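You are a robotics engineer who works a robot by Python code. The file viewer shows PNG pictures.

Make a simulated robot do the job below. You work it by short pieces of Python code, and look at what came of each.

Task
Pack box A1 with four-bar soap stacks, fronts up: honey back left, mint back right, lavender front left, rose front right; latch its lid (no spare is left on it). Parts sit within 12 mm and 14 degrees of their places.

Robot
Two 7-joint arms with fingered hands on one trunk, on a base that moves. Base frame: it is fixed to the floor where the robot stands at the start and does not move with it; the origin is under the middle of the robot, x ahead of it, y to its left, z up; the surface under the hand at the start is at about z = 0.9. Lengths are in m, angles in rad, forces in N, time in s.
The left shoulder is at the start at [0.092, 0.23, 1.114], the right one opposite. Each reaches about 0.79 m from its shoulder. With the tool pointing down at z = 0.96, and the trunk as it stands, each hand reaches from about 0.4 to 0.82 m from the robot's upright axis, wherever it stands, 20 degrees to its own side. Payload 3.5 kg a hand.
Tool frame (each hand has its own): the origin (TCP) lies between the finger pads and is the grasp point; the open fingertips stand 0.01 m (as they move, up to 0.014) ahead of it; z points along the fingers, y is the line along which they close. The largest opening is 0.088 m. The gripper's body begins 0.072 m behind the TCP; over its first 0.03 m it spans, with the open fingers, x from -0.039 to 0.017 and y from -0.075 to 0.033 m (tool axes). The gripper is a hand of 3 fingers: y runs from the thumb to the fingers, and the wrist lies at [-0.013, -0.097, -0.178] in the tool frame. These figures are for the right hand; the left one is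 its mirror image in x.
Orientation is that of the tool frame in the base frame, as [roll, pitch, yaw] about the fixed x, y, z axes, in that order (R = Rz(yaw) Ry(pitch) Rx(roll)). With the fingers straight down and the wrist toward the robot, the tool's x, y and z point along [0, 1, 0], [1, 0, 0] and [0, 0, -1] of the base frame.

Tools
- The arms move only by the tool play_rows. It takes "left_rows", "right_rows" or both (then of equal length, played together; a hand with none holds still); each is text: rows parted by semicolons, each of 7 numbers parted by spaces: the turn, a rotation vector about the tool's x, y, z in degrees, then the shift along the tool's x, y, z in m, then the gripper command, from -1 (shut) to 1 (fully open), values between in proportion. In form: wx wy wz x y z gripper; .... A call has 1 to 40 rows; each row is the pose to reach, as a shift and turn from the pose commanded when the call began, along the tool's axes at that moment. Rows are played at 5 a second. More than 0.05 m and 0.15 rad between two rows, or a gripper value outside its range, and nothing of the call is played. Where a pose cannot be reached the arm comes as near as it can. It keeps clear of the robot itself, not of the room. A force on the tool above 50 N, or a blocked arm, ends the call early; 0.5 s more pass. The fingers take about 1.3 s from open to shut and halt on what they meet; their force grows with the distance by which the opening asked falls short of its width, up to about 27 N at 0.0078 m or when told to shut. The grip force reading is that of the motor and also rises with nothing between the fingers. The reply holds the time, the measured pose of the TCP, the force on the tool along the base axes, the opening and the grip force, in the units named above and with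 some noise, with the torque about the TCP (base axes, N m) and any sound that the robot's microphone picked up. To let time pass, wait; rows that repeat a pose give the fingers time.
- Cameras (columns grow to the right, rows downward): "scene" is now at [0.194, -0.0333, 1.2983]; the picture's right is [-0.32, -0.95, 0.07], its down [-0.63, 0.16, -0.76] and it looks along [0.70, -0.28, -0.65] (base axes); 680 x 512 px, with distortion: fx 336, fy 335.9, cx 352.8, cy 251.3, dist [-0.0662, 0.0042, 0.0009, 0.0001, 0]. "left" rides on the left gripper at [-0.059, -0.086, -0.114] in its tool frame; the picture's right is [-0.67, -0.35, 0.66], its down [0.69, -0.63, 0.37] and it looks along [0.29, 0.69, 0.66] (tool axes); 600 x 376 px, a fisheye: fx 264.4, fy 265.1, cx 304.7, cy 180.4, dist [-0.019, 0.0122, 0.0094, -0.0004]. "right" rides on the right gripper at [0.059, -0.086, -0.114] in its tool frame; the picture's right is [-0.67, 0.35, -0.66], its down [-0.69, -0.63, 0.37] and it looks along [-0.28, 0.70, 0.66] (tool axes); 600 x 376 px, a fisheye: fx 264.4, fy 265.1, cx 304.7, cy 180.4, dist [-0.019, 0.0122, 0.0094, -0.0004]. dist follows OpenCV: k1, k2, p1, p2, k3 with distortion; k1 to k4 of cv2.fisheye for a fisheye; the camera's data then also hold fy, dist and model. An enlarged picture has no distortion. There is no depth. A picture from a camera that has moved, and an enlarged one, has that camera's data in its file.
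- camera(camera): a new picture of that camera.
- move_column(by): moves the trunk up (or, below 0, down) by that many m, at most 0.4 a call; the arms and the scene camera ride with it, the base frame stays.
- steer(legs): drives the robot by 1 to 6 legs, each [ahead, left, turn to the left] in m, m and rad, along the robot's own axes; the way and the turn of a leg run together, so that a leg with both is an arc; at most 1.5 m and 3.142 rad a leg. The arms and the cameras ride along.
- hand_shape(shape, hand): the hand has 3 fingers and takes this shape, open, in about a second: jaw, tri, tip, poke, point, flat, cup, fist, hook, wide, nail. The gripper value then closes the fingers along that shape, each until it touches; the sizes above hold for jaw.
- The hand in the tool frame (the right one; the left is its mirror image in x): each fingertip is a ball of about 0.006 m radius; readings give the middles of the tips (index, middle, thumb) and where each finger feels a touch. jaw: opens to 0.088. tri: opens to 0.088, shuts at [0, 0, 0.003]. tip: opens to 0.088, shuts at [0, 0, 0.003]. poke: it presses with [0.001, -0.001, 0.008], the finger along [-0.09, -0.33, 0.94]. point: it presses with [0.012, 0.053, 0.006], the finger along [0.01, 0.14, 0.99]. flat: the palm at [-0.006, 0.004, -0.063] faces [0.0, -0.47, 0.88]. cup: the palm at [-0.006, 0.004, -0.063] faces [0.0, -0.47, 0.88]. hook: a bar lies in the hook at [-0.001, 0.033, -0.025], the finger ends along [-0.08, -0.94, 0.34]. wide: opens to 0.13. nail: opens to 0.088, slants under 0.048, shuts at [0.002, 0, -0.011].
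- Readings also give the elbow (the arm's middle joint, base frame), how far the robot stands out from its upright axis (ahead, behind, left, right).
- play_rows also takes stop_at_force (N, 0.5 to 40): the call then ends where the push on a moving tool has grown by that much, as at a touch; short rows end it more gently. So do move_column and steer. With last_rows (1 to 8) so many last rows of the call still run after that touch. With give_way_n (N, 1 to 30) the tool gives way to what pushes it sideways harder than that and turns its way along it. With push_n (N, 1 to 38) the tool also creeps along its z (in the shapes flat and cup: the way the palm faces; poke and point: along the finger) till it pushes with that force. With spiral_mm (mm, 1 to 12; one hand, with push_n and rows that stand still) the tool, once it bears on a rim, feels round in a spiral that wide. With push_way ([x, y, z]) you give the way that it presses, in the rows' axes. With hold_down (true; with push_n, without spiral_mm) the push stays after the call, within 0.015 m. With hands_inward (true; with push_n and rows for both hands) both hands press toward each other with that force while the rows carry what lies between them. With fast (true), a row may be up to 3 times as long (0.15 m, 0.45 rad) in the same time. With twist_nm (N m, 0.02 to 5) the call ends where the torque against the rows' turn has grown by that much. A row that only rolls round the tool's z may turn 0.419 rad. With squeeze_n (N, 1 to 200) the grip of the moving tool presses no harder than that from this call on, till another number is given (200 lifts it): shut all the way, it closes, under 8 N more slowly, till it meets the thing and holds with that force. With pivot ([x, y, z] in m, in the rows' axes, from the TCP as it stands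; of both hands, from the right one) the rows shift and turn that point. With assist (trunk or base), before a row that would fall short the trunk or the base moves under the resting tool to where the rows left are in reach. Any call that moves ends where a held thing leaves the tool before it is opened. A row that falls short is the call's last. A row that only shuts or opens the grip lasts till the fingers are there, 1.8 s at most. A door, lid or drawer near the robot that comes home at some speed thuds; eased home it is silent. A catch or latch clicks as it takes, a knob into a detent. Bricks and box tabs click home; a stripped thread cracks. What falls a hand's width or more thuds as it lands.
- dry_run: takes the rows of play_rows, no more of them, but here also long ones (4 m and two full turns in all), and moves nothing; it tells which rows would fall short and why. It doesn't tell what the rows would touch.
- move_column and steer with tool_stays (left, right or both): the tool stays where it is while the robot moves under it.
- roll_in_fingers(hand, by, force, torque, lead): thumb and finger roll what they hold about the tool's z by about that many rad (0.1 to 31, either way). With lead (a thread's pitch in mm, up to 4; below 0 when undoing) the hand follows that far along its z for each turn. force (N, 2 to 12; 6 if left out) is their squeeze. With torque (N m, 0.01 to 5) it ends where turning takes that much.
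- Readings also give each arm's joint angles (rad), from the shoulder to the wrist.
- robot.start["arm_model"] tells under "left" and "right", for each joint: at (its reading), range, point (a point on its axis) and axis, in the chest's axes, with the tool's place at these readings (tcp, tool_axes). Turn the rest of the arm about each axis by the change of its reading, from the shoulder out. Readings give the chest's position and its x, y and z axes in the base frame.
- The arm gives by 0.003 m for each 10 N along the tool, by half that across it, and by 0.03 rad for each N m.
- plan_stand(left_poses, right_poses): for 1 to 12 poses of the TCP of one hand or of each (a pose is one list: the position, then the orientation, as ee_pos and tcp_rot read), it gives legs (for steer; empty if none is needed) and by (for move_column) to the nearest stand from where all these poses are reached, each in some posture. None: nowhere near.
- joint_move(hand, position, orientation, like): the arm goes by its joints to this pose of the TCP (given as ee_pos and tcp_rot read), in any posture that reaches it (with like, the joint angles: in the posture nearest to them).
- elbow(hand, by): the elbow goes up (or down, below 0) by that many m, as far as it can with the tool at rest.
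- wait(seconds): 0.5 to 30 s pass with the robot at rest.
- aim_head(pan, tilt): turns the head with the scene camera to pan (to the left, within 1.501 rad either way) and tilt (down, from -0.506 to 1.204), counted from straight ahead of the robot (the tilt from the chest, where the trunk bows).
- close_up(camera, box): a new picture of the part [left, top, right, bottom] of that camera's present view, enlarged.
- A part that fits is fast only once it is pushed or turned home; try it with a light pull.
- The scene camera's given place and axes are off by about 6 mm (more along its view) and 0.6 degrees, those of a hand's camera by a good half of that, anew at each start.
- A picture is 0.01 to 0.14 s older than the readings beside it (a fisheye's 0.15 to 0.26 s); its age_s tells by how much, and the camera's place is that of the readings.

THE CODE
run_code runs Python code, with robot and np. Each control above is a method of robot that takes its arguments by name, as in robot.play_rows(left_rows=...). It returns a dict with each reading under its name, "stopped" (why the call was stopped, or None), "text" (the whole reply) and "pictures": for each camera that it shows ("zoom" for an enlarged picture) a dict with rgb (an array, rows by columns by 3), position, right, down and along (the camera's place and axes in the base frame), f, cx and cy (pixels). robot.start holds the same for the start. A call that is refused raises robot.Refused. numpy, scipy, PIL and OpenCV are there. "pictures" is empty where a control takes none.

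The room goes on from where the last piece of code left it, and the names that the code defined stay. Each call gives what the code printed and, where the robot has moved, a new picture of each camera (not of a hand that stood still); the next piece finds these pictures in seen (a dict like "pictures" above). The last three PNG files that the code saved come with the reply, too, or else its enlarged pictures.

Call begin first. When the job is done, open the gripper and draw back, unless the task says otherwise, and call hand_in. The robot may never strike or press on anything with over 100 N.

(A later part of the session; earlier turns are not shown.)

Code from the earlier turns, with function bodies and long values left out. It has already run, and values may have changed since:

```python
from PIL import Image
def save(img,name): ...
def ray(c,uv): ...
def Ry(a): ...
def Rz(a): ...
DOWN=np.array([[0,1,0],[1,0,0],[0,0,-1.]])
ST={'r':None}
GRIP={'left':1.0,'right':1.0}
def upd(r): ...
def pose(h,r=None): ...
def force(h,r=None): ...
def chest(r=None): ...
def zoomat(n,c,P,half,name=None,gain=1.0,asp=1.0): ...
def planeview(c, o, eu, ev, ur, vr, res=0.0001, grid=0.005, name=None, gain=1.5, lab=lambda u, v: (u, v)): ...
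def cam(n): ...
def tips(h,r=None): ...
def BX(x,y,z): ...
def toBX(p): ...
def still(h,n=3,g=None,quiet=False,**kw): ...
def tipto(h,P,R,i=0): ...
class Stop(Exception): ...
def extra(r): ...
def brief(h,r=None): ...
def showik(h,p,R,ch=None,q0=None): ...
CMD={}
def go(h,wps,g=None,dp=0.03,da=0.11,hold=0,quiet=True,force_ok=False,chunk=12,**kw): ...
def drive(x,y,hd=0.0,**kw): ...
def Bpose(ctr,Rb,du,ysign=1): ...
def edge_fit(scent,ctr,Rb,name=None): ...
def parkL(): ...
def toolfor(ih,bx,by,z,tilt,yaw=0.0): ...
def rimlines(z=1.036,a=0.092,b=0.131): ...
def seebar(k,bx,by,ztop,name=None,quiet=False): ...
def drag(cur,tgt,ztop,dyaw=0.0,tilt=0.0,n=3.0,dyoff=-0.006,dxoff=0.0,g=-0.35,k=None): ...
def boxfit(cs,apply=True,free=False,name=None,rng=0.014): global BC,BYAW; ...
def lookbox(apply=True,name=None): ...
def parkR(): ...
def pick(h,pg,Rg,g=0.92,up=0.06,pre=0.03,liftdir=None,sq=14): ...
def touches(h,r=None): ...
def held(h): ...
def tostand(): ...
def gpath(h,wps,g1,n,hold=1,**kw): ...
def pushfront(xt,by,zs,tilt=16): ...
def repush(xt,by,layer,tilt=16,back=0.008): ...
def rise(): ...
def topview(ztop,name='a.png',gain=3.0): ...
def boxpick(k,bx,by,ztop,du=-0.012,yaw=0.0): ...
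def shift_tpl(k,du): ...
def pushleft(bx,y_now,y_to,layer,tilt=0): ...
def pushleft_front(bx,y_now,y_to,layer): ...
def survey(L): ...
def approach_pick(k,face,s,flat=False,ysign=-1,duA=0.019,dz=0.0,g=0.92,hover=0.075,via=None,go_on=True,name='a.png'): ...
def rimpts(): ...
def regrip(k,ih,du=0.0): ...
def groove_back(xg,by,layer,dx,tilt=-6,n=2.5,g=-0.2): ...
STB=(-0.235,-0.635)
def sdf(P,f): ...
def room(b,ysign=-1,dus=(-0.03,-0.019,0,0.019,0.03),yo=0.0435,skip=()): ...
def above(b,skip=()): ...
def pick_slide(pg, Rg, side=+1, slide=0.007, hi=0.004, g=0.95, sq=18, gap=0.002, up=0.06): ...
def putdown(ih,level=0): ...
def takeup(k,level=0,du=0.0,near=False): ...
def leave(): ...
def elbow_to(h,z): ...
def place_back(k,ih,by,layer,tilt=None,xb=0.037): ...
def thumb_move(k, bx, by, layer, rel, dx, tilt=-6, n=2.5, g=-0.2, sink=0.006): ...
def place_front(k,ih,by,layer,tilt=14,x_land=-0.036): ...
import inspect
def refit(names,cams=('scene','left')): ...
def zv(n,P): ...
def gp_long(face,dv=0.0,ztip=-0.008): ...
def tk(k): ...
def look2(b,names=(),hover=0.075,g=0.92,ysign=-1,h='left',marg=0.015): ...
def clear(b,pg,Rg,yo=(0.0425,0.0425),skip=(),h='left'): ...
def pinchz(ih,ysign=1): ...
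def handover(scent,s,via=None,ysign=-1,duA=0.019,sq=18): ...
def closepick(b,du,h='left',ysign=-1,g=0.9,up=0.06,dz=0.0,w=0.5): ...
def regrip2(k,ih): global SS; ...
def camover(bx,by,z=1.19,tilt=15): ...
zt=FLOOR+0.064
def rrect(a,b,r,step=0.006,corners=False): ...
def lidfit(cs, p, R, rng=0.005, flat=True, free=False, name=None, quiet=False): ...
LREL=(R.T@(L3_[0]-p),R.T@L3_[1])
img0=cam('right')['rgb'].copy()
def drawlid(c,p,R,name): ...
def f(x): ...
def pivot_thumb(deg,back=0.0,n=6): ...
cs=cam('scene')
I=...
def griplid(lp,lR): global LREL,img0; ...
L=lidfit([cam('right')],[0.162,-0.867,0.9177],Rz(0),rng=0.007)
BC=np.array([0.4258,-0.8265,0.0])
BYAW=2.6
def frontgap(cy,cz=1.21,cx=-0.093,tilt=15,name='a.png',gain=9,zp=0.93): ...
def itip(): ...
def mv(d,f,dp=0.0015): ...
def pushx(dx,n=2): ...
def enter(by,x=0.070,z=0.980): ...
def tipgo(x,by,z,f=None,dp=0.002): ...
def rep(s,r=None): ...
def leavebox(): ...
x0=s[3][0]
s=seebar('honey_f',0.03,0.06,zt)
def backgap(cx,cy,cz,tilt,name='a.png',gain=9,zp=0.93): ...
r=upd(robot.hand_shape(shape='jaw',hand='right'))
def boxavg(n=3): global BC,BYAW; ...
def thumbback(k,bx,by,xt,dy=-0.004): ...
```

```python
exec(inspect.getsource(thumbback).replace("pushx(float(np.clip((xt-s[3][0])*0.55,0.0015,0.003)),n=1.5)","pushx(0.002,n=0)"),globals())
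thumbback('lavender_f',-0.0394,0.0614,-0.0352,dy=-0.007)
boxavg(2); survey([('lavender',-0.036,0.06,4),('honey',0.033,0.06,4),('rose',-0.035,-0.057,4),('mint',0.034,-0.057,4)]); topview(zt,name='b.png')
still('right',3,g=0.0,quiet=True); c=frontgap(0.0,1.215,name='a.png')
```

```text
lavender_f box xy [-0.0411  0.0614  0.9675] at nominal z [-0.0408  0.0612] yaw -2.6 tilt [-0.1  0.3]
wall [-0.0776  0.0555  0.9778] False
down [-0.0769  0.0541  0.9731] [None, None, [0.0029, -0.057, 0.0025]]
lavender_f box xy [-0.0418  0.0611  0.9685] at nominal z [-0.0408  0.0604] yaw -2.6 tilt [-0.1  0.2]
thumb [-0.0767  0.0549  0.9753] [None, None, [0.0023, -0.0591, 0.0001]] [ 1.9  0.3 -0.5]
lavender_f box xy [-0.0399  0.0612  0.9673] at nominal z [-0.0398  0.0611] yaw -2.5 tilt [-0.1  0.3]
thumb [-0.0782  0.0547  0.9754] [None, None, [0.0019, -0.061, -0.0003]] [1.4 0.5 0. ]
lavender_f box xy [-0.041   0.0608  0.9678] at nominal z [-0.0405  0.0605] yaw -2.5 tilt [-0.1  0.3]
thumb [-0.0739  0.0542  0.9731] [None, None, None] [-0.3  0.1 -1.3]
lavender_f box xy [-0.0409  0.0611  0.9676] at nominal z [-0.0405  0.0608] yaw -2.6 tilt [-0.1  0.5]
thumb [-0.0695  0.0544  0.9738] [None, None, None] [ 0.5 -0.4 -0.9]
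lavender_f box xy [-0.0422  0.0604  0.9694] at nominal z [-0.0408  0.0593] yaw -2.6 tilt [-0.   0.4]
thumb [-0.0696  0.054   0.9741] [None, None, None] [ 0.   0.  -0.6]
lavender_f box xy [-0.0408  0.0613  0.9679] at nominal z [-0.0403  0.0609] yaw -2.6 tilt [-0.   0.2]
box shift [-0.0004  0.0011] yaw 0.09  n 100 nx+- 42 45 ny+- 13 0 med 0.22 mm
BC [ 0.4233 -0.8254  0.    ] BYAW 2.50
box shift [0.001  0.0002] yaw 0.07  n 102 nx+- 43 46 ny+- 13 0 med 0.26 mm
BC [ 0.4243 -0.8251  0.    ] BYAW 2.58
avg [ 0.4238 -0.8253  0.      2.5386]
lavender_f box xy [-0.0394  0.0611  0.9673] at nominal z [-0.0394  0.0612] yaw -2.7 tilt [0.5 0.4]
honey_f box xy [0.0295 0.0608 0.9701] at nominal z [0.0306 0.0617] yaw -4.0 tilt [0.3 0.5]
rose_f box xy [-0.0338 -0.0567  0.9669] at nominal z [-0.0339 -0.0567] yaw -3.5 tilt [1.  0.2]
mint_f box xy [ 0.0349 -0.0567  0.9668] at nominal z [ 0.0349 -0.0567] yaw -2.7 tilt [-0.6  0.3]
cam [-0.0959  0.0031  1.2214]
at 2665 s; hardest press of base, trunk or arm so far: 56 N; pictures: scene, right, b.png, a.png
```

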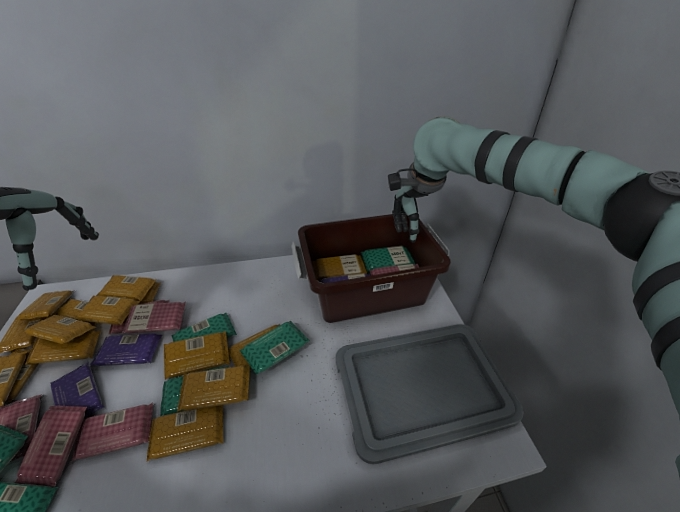

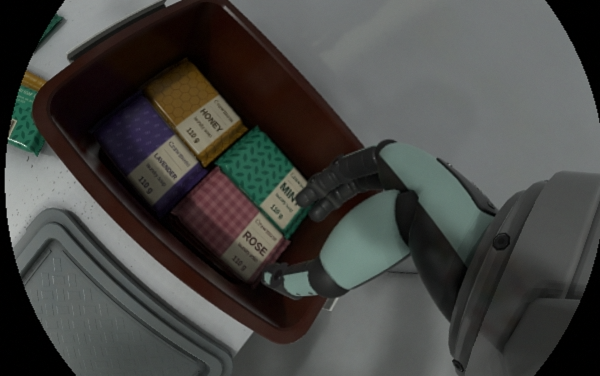

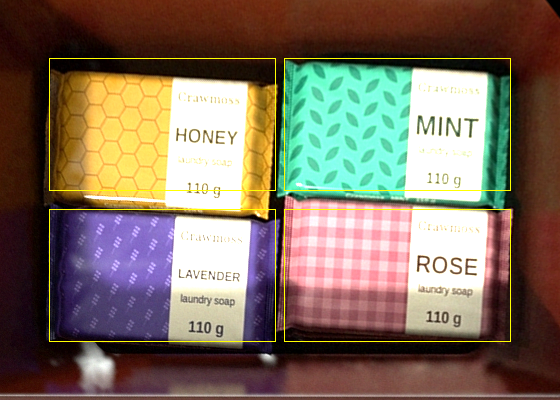

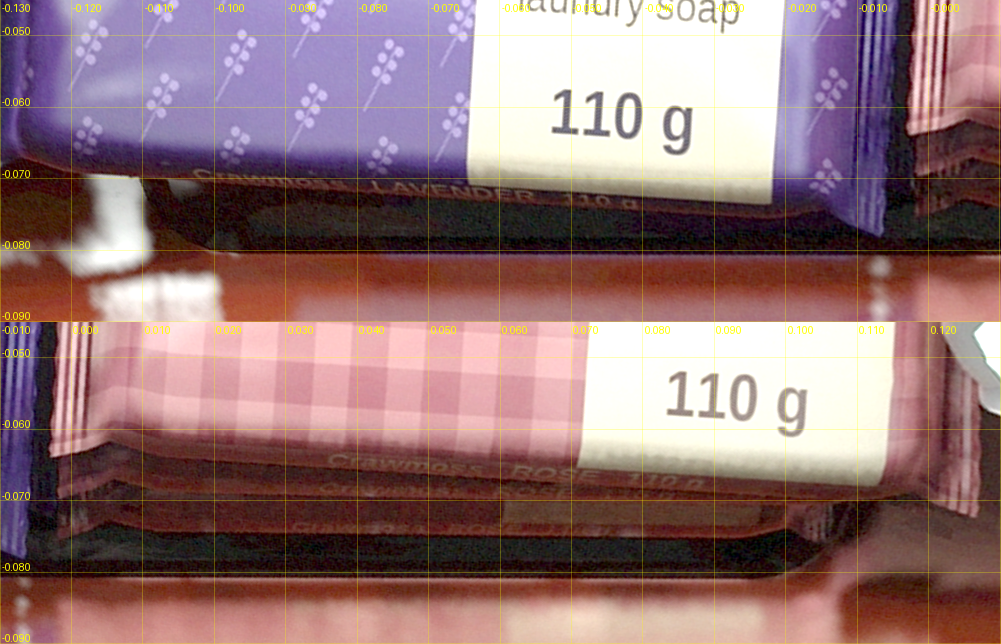

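```python
R=Rz(BYAW)@Ry(-4)@DOWN; tip=np.array([0,-0.05,0.001]); by=0.055; p=BX(-0.0755,by,0.978)-R@tip
pp,RR=pose('right'); go('right',[(BX(-0.01,by,1.085),R)],g=1.0,hold=2); go('right',[(p+[0.004,0,0.03],R)],dp=0.02,hold=1)
r=go('right',[(p,R)],dp=0.003,stop_at_force=2.5); print(toBX(tips('right'))[2].round(4),touches('right'))
s=seebar('lavender_f',-0.04,0.061,zt); x0=s[3][0]
r=upd(robot.play_rows(right_rows='; '.join(['0 0 0 0 0 0 1']*7),push_n=2)); CMD.clear(); print(toBX(tips('right'))[2].round(4),touches('right'),force('right').round(1))
s=seebar('lavender_f',-0.038,0.061,zt)
for i in range(3):
    if s[3][0]>x0+0.0028: break
    pushx(0.0015,n=1.5); print(toBX(tips('right'))[2].round(4),touches('right'),force('right').round(1)); s=seebar('lavender_f',-0.037,0.061,zt)
pp,RR=pose('right'); go('right',[(pp+[-0.001,0,0.012],RR),(pp+[0.01,0,0.04],RR)],dp=0.008,hold=1); rise()
boxavg(2); survey([('lavender',-0.036,0.06,4),('honey',0.033,0.06,4),('rose',-0.035,-0.057,4),('mint',0.034,-0.057,4)]); topview(zt,name='b.png')
still('right',3,g=0.0,quiet=True); c=frontgap(0.0,1.215,name='a.png')
```

```text
[-0.075   0.0562  0.9782] [None, None, None]
lavender_f box xy [-0.0417  0.059   0.966 ] at nominal z [-0.0423  0.0594] yaw -2.8 tilt [-0.   0.3]
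[-0.0755  0.0552  0.9723] [None, None, None] [ 1.1  0.5 -0.2]
lavender_f box xy [-0.0403  0.06    0.9667] at nominal z [-0.0404  0.0601] yaw -2.6 tilt [-0.1  0.5]
[-0.0762  0.0556  0.9698] [None, None, [-0.0002, -0.0465, 0.0048]] [ 0.5 -0.3  1.2]
lavender_f box xy [-0.0409  0.0592  0.9676] at nominal z [-0.0404  0.0589] yaw -2.8 tilt [-0.   0.3]
[-0.0761  0.0554  0.9695] [None, None, [0.0, -0.0465, 0.0057]] [-0.8  1.1  1. ]
lavender_f box xy [-0.0399  0.0593  0.9675] at nominal z [-0.0396  0.0591] yaw -2.6 tilt [-0.2  0.4]
[-0.0717  0.0561  0.9698] [None, None, [-0.0002, -0.0462, 0.0049]] [-0.7 -0.4  1.3]
lavender_f box xy [-0.0365  0.0602  0.9678] at nominal z [-0.036   0.0598] yaw -2.1 tilt [-0.1  0.3]
box shift [-0.0002 -0.0018] yaw -0.11  n 89 nx+- 30 46 ny+- 13 0 med 0.14 mm
BC [ 0.4237 -0.8271  0.    ] BYAW 2.43
box shift [-0.0007 -0.004 ] yaw 0.59  n 97 nx+- 38 46 ny+- 13 0 med 0.59 mm
BC [ 0.4232 -0.8311  0.    ] BYAW 3.02
avg [ 0.4235 -0.8291  0.      2.7278]
lavender_f box xy [-0.0356  0.0612  0.9657] at nominal z [-0.0357  0.0608] yaw -2.3 tilt [0.5 0.1]
honey_f box xy [0.0334 0.0606 0.9683] at nominal z [0.0338 0.061 ] yaw -3.5 tilt [0.3 0.3]
rose_f box xy [-0.0347 -0.0568  0.9654] at nominal z [-0.0349 -0.0566] yaw -3.6 tilt [ 0.7 -0.2]
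mint_f box xy [ 0.0342 -0.0571  0.9648] at nominal z [ 0.0334 -0.0568] yaw -2.9 tilt [-0.5  0.4]
cam [-0.0934  0.0006  1.2187]
at 2685 s; hardest press of base, trunk or arm so far: 56 N; pictures: scene, right, b.png, a.png
```

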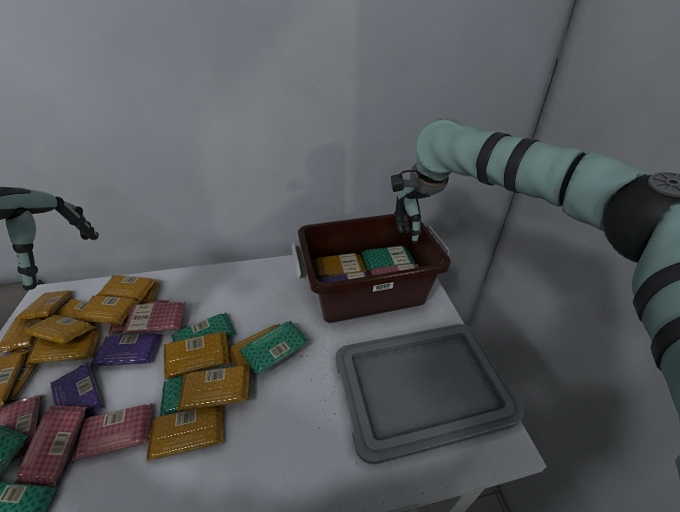

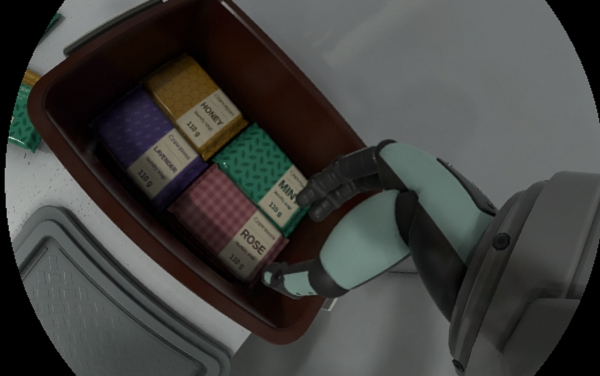

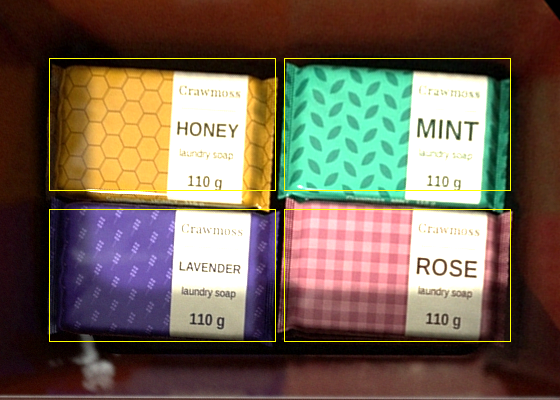

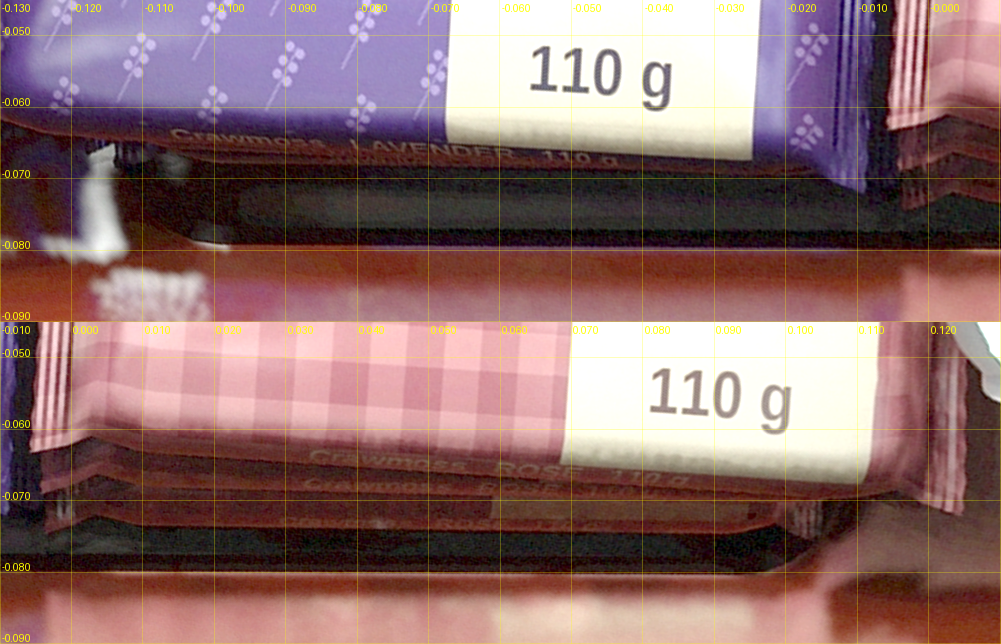

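```python
BC=np.array([0.4237,-0.8262,0.0]); BYAW=2.5
p,R=pose('right'); go('right',[(p+[0,0,0.05],R)]); parkR(); drive(-0.40,-0.66); upd(robot.aim_head(pan=-0.3,tilt=0.7))
Rg=griplid(np.array([0.1653,-0.8659,0.9177]),Rz(0.75)); p,R=pose('right'); print(LREL[0])
r=go('right',[(p+[0,0,0.03],Rg)],dp=0.006,stop_at_force=5); print(r['stopped'])
r=go('right',[(p+[0.003,0,0.20],Rg)],dp=0.012,stop_at_force=5); print(r['stopped']); brief('right'); print(touches('right'))
still('right',2,quiet=True); c=cam('right'); save(np.clip(np.stack([img0.mean(-1),c['rgb'].mean(-1),c['rgb'].mean(-1)],-1)*1.7,0,255),'b.png')
```

```text
base [-0.3945 -0.663  -0.0057] None [0.614, 0.253, 0.56, 0.502]
lid [ 0.1636 -0.8652  0.9177] yaw 0.85 n [0. 0. 1.] dims [0.0822 0.1184] pts x+- 15 21 y+- 22 2 med 0.19 mm
[ 0.001  -0.0018  0.0005] False [None, None, None]
right p [ 0.0701 -0.8669  0.9159] z [ 0.19  0.01 -0.98] y [0.98 0.01 0.19] F [0.5 0.3 0.5] open 0.0209 gf 19.8 q [ 1.25  1.11 -1.72  2.1   0.57 -1.26  2.18] elb [-0.14 -1.12  1.22] 
  > right_touch: [[0.0061, 0.0141, 0.0024], [-0.0092, 0.0138, 0.0036], [0.0004, -0.0141, 0.0029]]
lid [ 0.1656 -0.8654  0.9177] yaw 0.72 n [0. 0. 1.] dims [0.0822 0.1184] pts x+- 5 21 y+- 22 3 med 0.22 mm
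[0.0003 0.0942 0.0162]
None
None
right p [ 0.0737 -0.8672  1.1164] z [ 0.19  0.01 -0.98] y [0.98 0.01 0.19] F [-1.1 -1.   0. ] open 0.0207 gf 19.9 q [ 1.74  1.39 -1.61  2.3   1.24 -1.31  1.9 ] elb [-0.18 -1.13  1.34] 
[[0.005, 0.014, 0.003], [-0.0091, 0.0136, 0.0031], [0.0003, -0.0141, 0.003]]
at 2707 s; hardest press of base, trunk or arm so far: 56 N; pictures: scene, right, left, b.png
```

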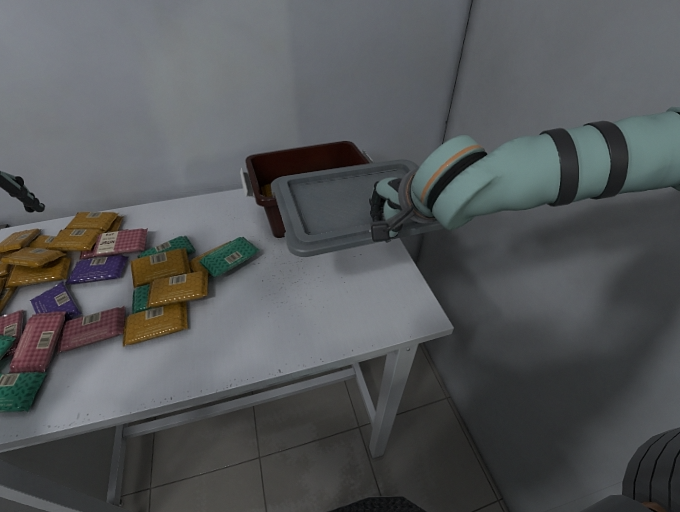

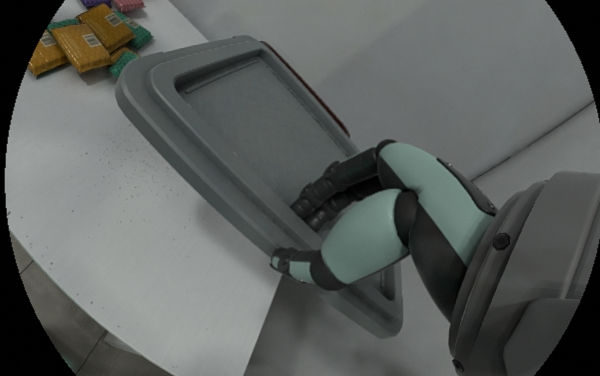

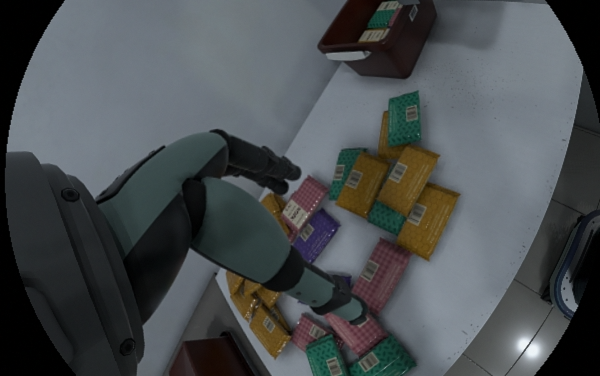

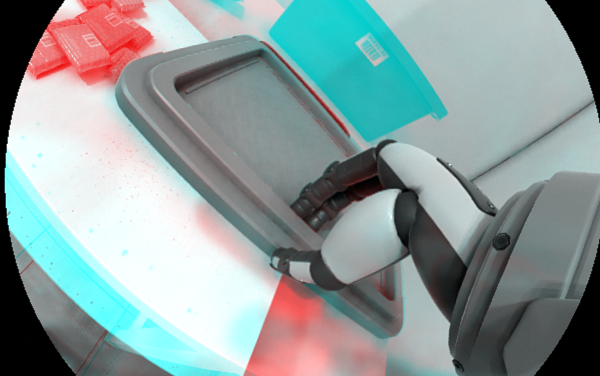

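```python
drive(-0.30,-0.66); upd(robot.aim_head(pan=-0.15,tilt=0.55)); print(touches('right'),pose('right')[0])
Rn=Rz(BYAW)@LREL[1].T; PS=BX(0,0,1.0444)-Rn@LREL[0]; RS=Rz(BYAW)@Ry(-0.7)@LREL[1].T; print(toBX(PS))
r=go('right',[([PS[0],PS[1],1.11],RS)],dp=0.012,da=0.05,stop_at_force=5); print(r['stopped'])
if r['stopped']: raise Stop()
r=go('right',[(PS+[0,0,0.018],RS)],dp=0.006,stop_at_force=3,hold=2); print(r['stopped']); brief('right'); print(((pose('right')[0]-PS)@Rz(BYAW)).round(4))
go('left',[([0.33,-0.52,1.10],Rz(-55)@Ry(-10)@DOWN)],hold=2); brief('left')
c=cam('scene'); z=zoomat('scene',c,BX(0,0,1.03),75,name='a.png',asp=1.4,gain=1.5)
c=cam('left'); z=zoomat('left',c,BX(0,0.1,1.03),110,name='b.png',gain=1.8)
```

```text
base [-0.3004 -0.6629 -0.0087] None [0.564, 0.246, 0.56, 0.538]
  > right_touch: [[0.0052, 0.0138, 0.0029], [-0.0094, 0.0139, 0.0036], [0.0, -0.0142, 0.0027]]
[[0.0052, 0.0143, 0.0024], [-0.0084, 0.0146, 0.003], [-0.0005, -0.0138, 0.0023]] [ 0.1696 -0.8664  1.1167]
[-0.0955 -0.0003  1.0426]
None
None
right p [ 0.3291 -0.8302  1.0614] z [ 0.2   0.02 -0.98] y [0.98 0.04 0.2 ] F [-0.3  0.4 -1.2] open 0.0208 gf 20.5 q [ 1.6   0.96 -1.58  1.58  1.16 -1.    1.55] elb [ 0.   -1.05  1.29] 
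[0.0008 0.0004 0.0188]
left p [ 0.3304 -0.5174  1.101 ] z [ 0.1  -0.14 -0.99] y [ 0.56 -0.81  0.17] F [-0.4 -0.5  0.5] open 0.0864 gf 0.0 q [ 1.13  0.64 -0.42  1.2   1.76 -1.52 -0.03] elb [ 0.01 -0.31  1.16]
at 2723 s; hardest press of base, trunk or arm so far: 56 N; pictures: scene, right, left, a.png, b.png
```

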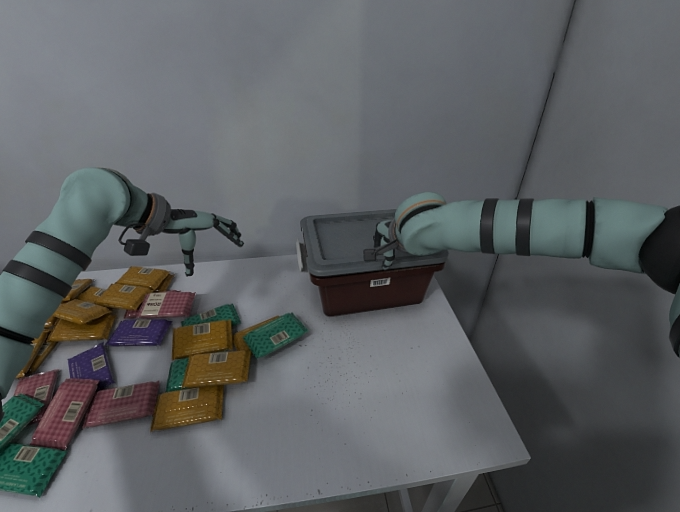

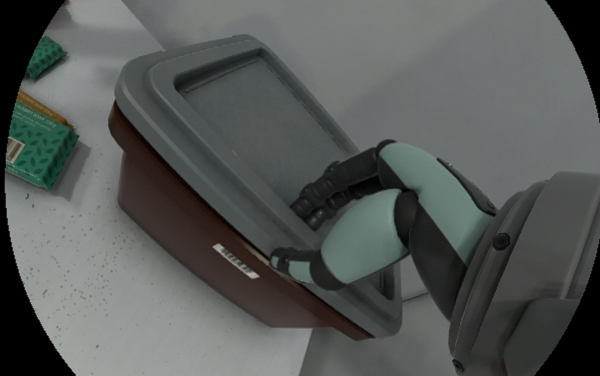

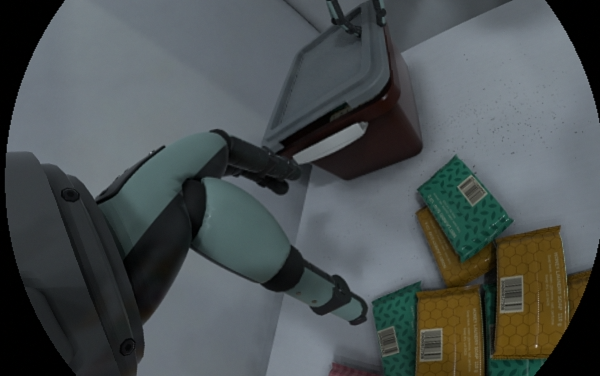

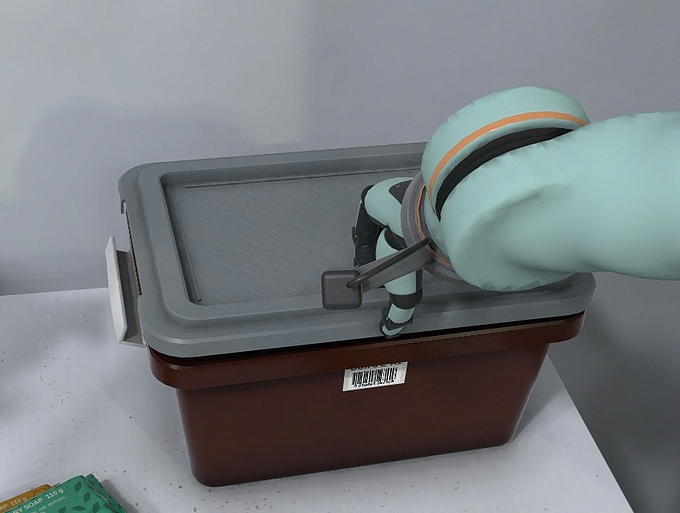

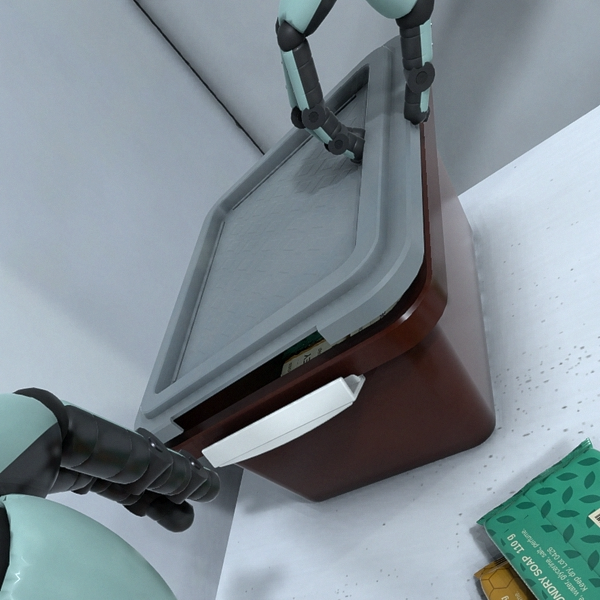

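```python
r=go('right',[(PS+[0,0,-0.002],Rz(BYAW)@Ry(-0.3)@LREL[1].T)],dp=0.002,stop_at_force=4); print(r['stopped']); brief('right'); extra(r); print(((pose('right')[0]-PS)@Rz(BYAW)).round(4))
still('right',2,quiet=True)
c=cam('scene'); z=zoomat('scene',c,BX(0,0,1.03),75,name='a.png',asp=1.4,gain=1.5)
c=cam('left'); z=zoomat('left',c,BX(0,0.1,1.03),110,name='b.png',gain=1.8)
```

```text
stopped in row 11 (right hand): the force on the tool changed by as much as was asked; the commanded pose now lies on the row's line, as far along as the tool got
right p [ 0.3303 -0.8306  1.0428] z [ 0.19  0.02 -0.98] y [0.98 0.04 0.2 ] F [-0.9  1.1  0.9] open 0.0209 gf 20.3 q [ 1.57  0.94 -1.6   1.56  1.11 -0.97  1.58] elb [ 0.01 -1.05  1.28] STOP stopped in row 11 (right hand): the force on the tool changed by as much as was asked; the
  > right_touch: [[0.0052, 0.014, 0.0033], [-0.0079, 0.0143, 0.0027], [0.0009, -0.015, 0.0041]]
[ 0.002  -0.0001  0.0002]
at 2726 s; hardest press of base, trunk or arm so far: 56 N; pictures: scene, right, a.png, b.png
```

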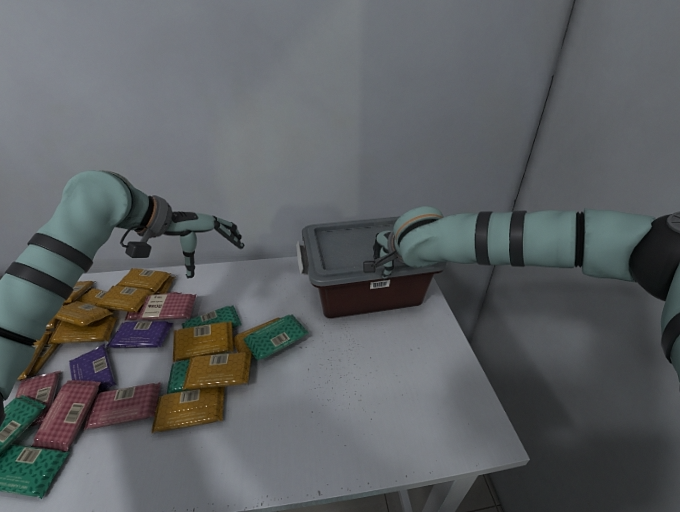

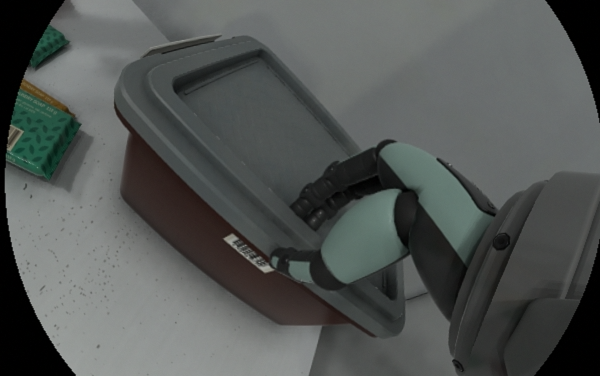

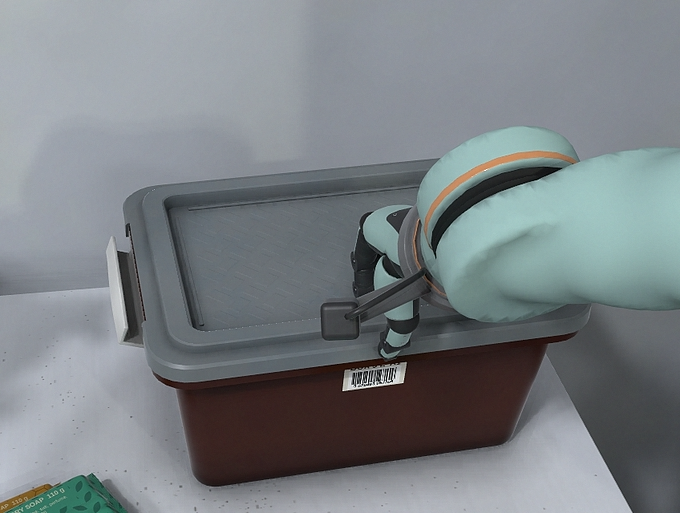

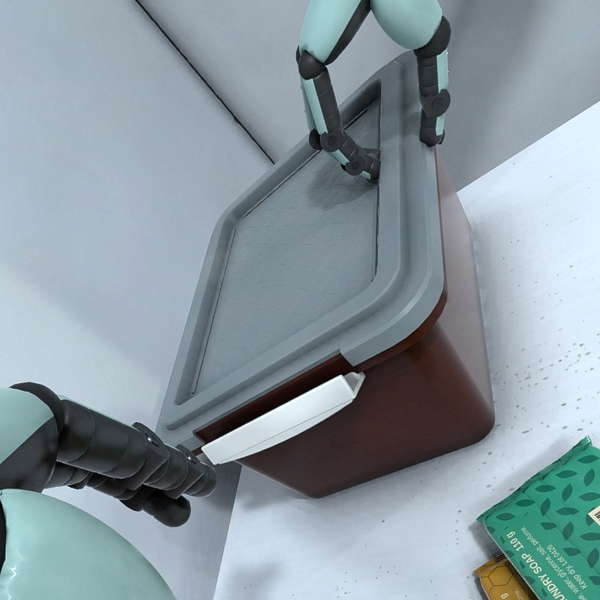

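```python
p,R=pose('right'); gpath('right',(p+[0,0,0.0005],R),-0.2,3,hold=2); print(touches('right')); go('right',[(p+[0,0,0.04],R)],dp=0.008)
go('right',[(BX(-0.03,-0.075,1.16),Rz(BYAW)@Ry(15)@DOWN)],hold=3); c=cam('right')
L=lidfit([c],BX(0,0,1.0444),Rz(BYAW),flat=False); print(toBX(L[0]).round(4)); L=lidfit([c],BX(0,0,1.0444),Rz(BYAW)); print(toBX(L[0]).round(4))
z=zoomat('right',c,BX(0,0,1.03),180)
I=planeview(z,BX(0,0,1.04),-Rz(BYAW)[:,1],Rz(BYAW)[:,0],(-0.2,0.2),(-0.13,0.13),res=0.0004,grid=0.02,gain=1.8); I.save('a.png')
cs=cam('scene'); z=zoomat('scene',cs,BX(0,0,1.03),65,name='b.png',asp=1.5,gain=1.5)
```

```text
[None, None, None]
PLAN WARN right [(3, ['ik 0.020'])] [(3, ['ik 0.020'])] [ 1.76  0.49 -1.47  0.2   2.21 -1.54  0.47]
Traceback (most recent call last):
  File "code205", line 2, in <module>
    go('right',[(BX(-0.03,-0.075,1.16),Rz(BYAW)@Ry(15)@DOWN)],hold=3); c=cam('right')
    ~~^^^^^^^^^^^^^^^^^^^^^^^^^^^^^^^^^^^^^^^^^^^^^^^^^^^^^^^^^^^^^^^
  File "code45", line 14, in go
    if W: print('PLAN WARN',h,W[:2],W[-1:],q.round(2)); raise Stop()
                                                        ^^^^^^^^^^^^
Stop
at 2730 s; hardest press of base, trunk or arm so far: 56 N; pictures: scene, right
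```

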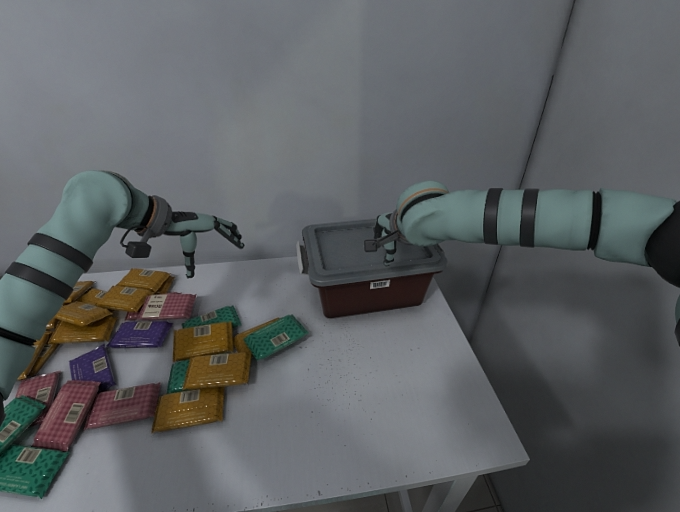

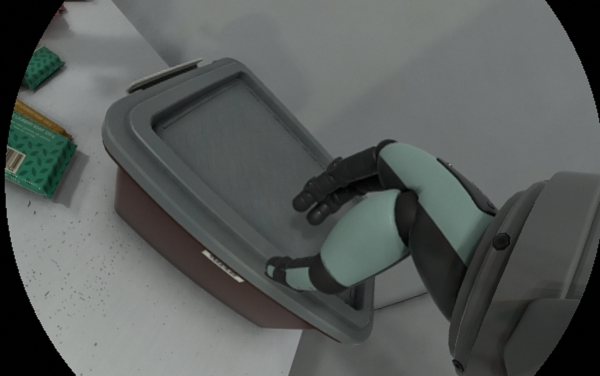

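```python
go('right',[(BX(-0.09,-0.06,1.16),DOWN)]); parkL(); drive(-0.245,-0.668); upd(robot.aim_head(pan=-0.2,tilt=0.55))
go('right',[(BX(-0.03,-0.14,1.17),Rz(BYAW)@Ry(12)@DOWN)],hold=3); c=cam('right')
L=lidfit([c],BX(0,0,1.0444),Rz(BYAW),flat=False); print(toBX(L[0]).round(4)); L=lidfit([c],BX(0,0,1.0444),Rz(BYAW)); print(toBX(L[0]).round(4),toBX(c['position']))
I=planeview(c,BX(0,0,1.04),-Rz(BYAW)[:,1],Rz(BYAW)[:,0],(-0.2,0.2),(-0.13,0.13),res=0.0004,grid=0.02,gain=1.8); I.save('a.png')
cs=cam('scene'); z=zoomat('scene',cs,BX(0,0.15,1.03),35,name='b.png',asp=1.2,gain=1.5)
print(ST['r']['chest position'] if 'chest position' in ST['r'] else chest())
```

```text
base [-0.2433 -0.6655 -0.0097] None [0.695, 0.258, 0.564, 0.461]
lid [ 0.4253 -0.8279  1.0441] yaw 2.70 n [ 0.018 -0.007  1.   ] dims [0.0822 0.1184] pts x+- 34 34 y+- 22 20 med 0.20 mm
[ 0.0015 -0.0018  1.0441]
lid [ 0.4253 -0.8274  1.0444] yaw 2.56 n [ 0. -0.  1.] dims [0.0822 0.1184] pts x+- 34 34 y+- 22 21 med 0.38 mm
[ 0.0015 -0.0013  1.0444] [-0.0922 -0.0786  1.3029]
[0.0775, -0.3495, 1.2368]
at 2737 s; hardest press of base, trunk or arm so far: 56 N; pictures: scene, right, left, a.png, b.png
```

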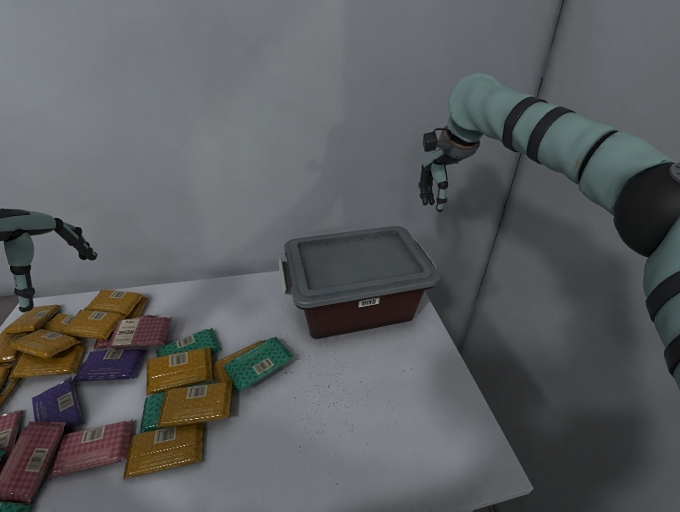

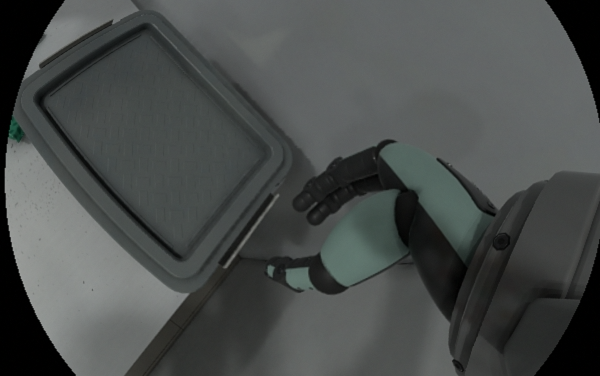

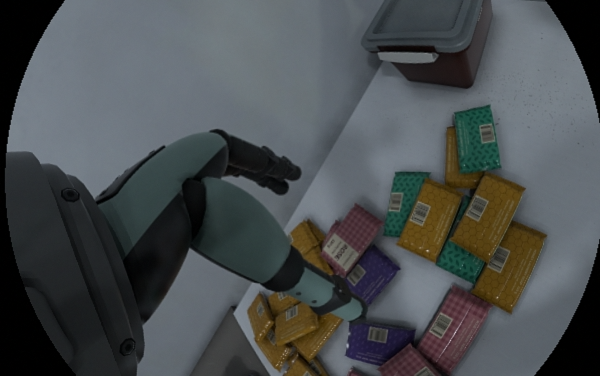

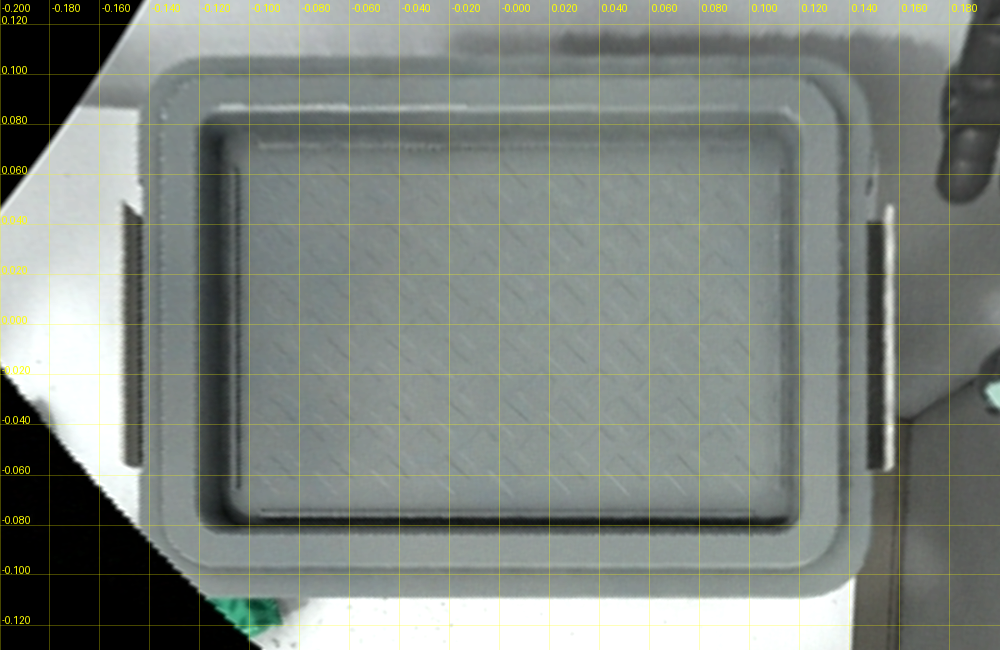

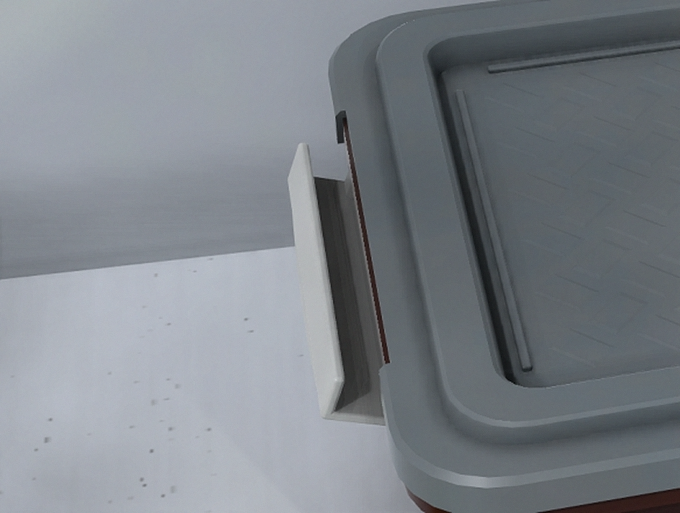

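```python
BC=np.array([0.4245,-0.8268,0.0]); BYAW=2.55
def onx(c,uv,bx):
    o=toBX(c['position']); d=np.ravel(ray(c,uv))@Rz(BYAW); return (o+d*(bx-o[0])/d[0]).round(4)
for nm,uv,bx in (('hook near',(342,381),-0.0545),('hook far',(303,143),0.0545),('lip near',(326,418),-0.0545),('lip far',(288,176),0.0545),('root near',(383,423),-0.0545),('notch near',(385,367),-0.058),('notch far',(341,112),0.058)):
    print(nm,onx(z,uv,bx))
for h in ('left','right'):
    r=upd(robot.hand_shape(shape='poke',hand=h)); CMD.pop(h,None); GRIP[h]=1.0; print(np.round(r[h+'_fingertips'],4).tolist())
RL=Rz(BYAW-15)@Ry(-12)@DOWN; RR_=Rz(BYAW)@Ry(-12)@DOWN; RLH=Rz(BYAW-25)@Ry(-15)@DOWN
for h,P,R in (('left',BX(0,0.185,1.03),RL),('left',BX(0,0.155,1.03),RL),('left',BX(-0.01,0.04,1.04),RLH),('right',BX(0,-0.03,1.04),RR_),('right',BX(0,-0.185,1.03),RR_)):
    showik(h,tipto(h,P,R),R,q0=[1.4,0.6,-1.2,1.0,1.4,-1.0,0.8])
```

```text
hook near [-0.0545  0.1563  1.0329]
hook far [0.0545 0.1567 1.0327]
lip near [-0.0545  0.1617  1.021 ]
lip far [0.0545 0.1623 1.0214]
root near [-0.0545  0.1471  1.016 ]
notch near [-0.058   0.1451  1.0383]
notch far [0.058  0.1445 1.0395]
[[-0.0007, 0.0017, 0.003], [0.0072, -0.0025, -0.0354], [-0.0113, 0.0002, -0.031]]
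[[0.0026, 0.0028, 0.0031], [-0.0068, -0.0036, -0.0368], [0.0099, 0.0019, -0.0313]]
left [ 0.42 -0.64  1.03] q [ 1.44  0.52 -1.29  1.19  1.07 -1.06  1.3 ] e 0.000 elb [ 0.1  -0.38  1.22] []
left [ 0.42 -0.67  1.03] q [ 1.47  0.43 -1.3   1.1   1.07 -1.06  1.31] e 0.000 elb [ 0.11 -0.41  1.21] []
left [ 0.41 -0.78  1.04] q [ 1.56  0.12 -1.3   0.74  1.1  -0.87  1.07] e 0.000 elb [ 0.1  -0.51  1.22] []
right [ 0.42 -0.86  1.04] q [ 1.34  0.87 -1.25  1.35  1.11 -1.02  1.26] e 0.000 elb [ 0.06 -1.05  1.23] []
right [ 0.43 -1.01  1.03] q [ 1.21  1.06 -1.15  1.18  1.35 -0.77  0.71] e 0.000 elb [ 0.02 -1.1   1.22] []
at 2741 s; hardest press of base, trunk or arm so far: 56 N; pictures: scene, right, left
```

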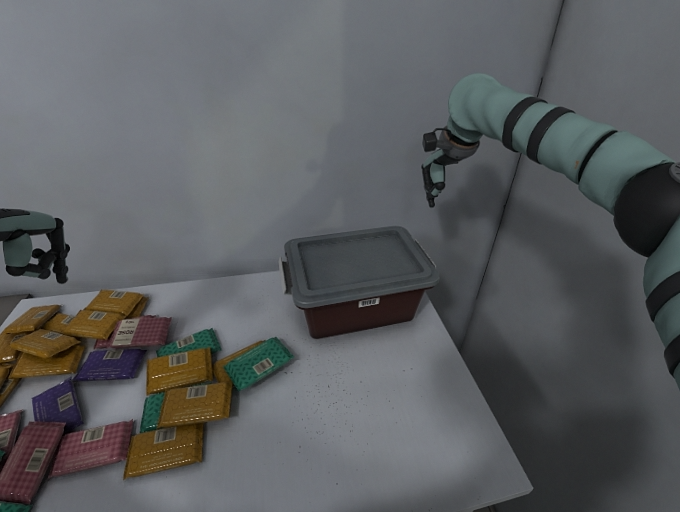

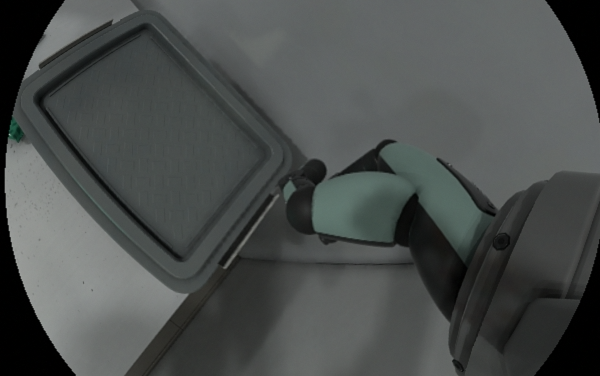

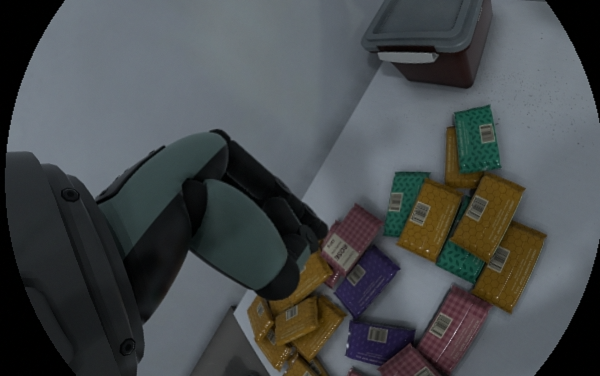

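```python
PT={'left':np.array([-0.0012,0.0025,0.003]),'right':np.array([0.002,0.003,0.003])}
def fgo(h,pts,R,**kw): return go(h,[(BX(*q)-R@PT[h],R) for q in pts],**kw)
def frep(h,s,r=None): print(s,toBX(tips(h))[0].round(4),touches(h)[0],(force(h)@Rz(BYAW)).round(1),(r['stopped'] is not None) if r else '',[l for l in (r or ST['r'])['text'].split('\n') if 'heard' in l])
def holdlid(h,bx,by,R,n=15):
    fgo(h,[(bx,by,1.10),(bx,by,1.05)],R,dp=0.02,hold=1); r=fgo(h,[(bx,by,1.032)],R,dp=0.003,stop_at_force=2.5); frep(h,'holder touch',r)
    r=still(h,6,push_n=n,hold_down=True,quiet=True); CMD.pop(h,None); frep(h,'holding',r)
fgo('left',[(0,0.21,1.10),(0,0.182,1.06)],RL,hold=1)
holdlid('right',0,-0.025,RR_)
r=fgo('left',[(0,0.180,1.022)],RL,dp=0.005,stop_at_force=2.5); frep('left','down',r)
r=fgo('left',[(0,0.168,1.024),(0,0.162,1.030)],RL,dp=0.002,stop_at_force=6); frep('left','swing',r)
cs=cam('scene'); z=zoomat('scene',cs,BX(0,0.15,1.03),35,name='b.png',asp=1.2,gain=1.5)
```

```text
holder touch [-0.002  -0.0249  1.0412] [0.0045, 0.003, 0.0096] [0.3 0.  0.5] True []
holding [-0.0017 -0.0257  1.0388] [0.004, 0.0034, 0.0089] [ 0.8  0.9 14.8] False []
down [-0.0046  0.1796  1.022 ] None [ 0.1  0.  -0.3] False []
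swing [-0.0023  0.1687  1.027 ] [-0.0057, 0.0025, 0.0072] [-2.   2.6 -0.4] True []
at 2756 s; hardest press of base, trunk or arm so far: 56 N; pictures: scene, right, left, b.png
```

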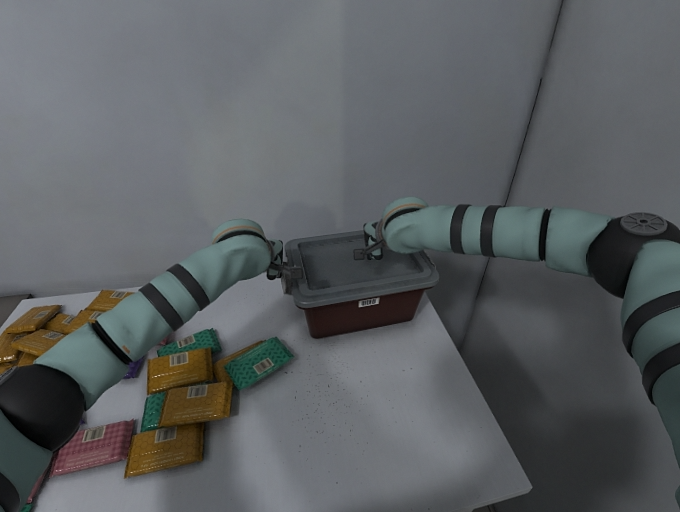

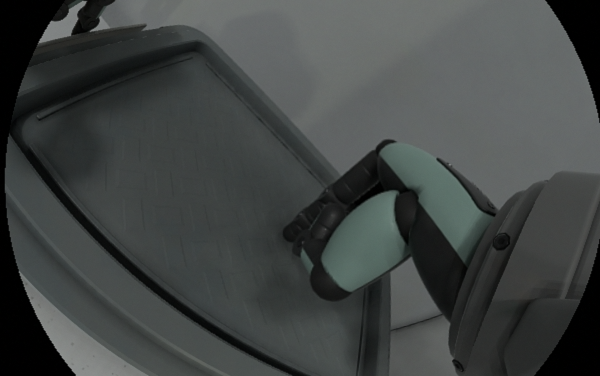

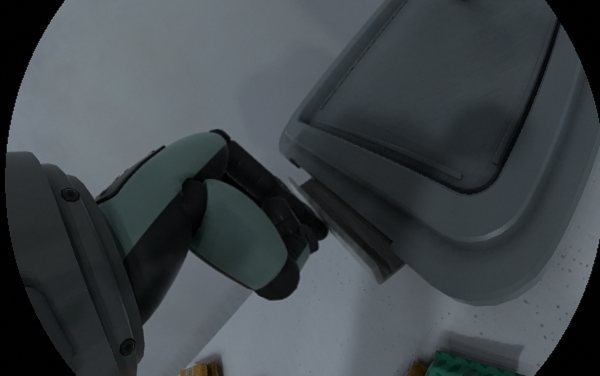

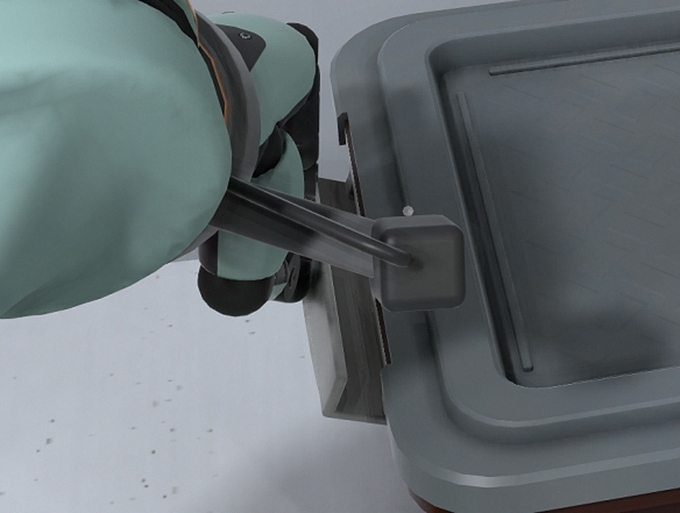

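```python
fgo('left',[(0.002,0.172,1.027),(0.002,0.170,1.034)],RL,dp=0.003,hold=1)
r=fgo('left',[(0.002,0.163,1.0345),(0.002,0.157,1.038)],RL,dp=0.0015,stop_at_force=7); frep('left','swing',r); frep('right','holder')
cs=cam('scene'); z=zoomat('scene',cs,BX(0,0.15,1.03),35,name='b.png',asp=1.2,gain=1.5)
c=cam('left'); z=zoomat('left',c,BX(-0.02,0.15,1.03),90,name='a.png',gain=2.2)
```

```text
swing [-0.0001  0.1633  1.0372] [-0.004, 0.0039, 0.009] [-1.5  2.1  1.6] True []
holder [-0.0004 -0.0252  1.0378] [0.0023, 0.0076, 0.0091] [-4.9  1.3 15.8]  []
at 2761 s; hardest press of base, trunk or arm so far: 56 N; pictures: scene, left, b.png, a.png
```

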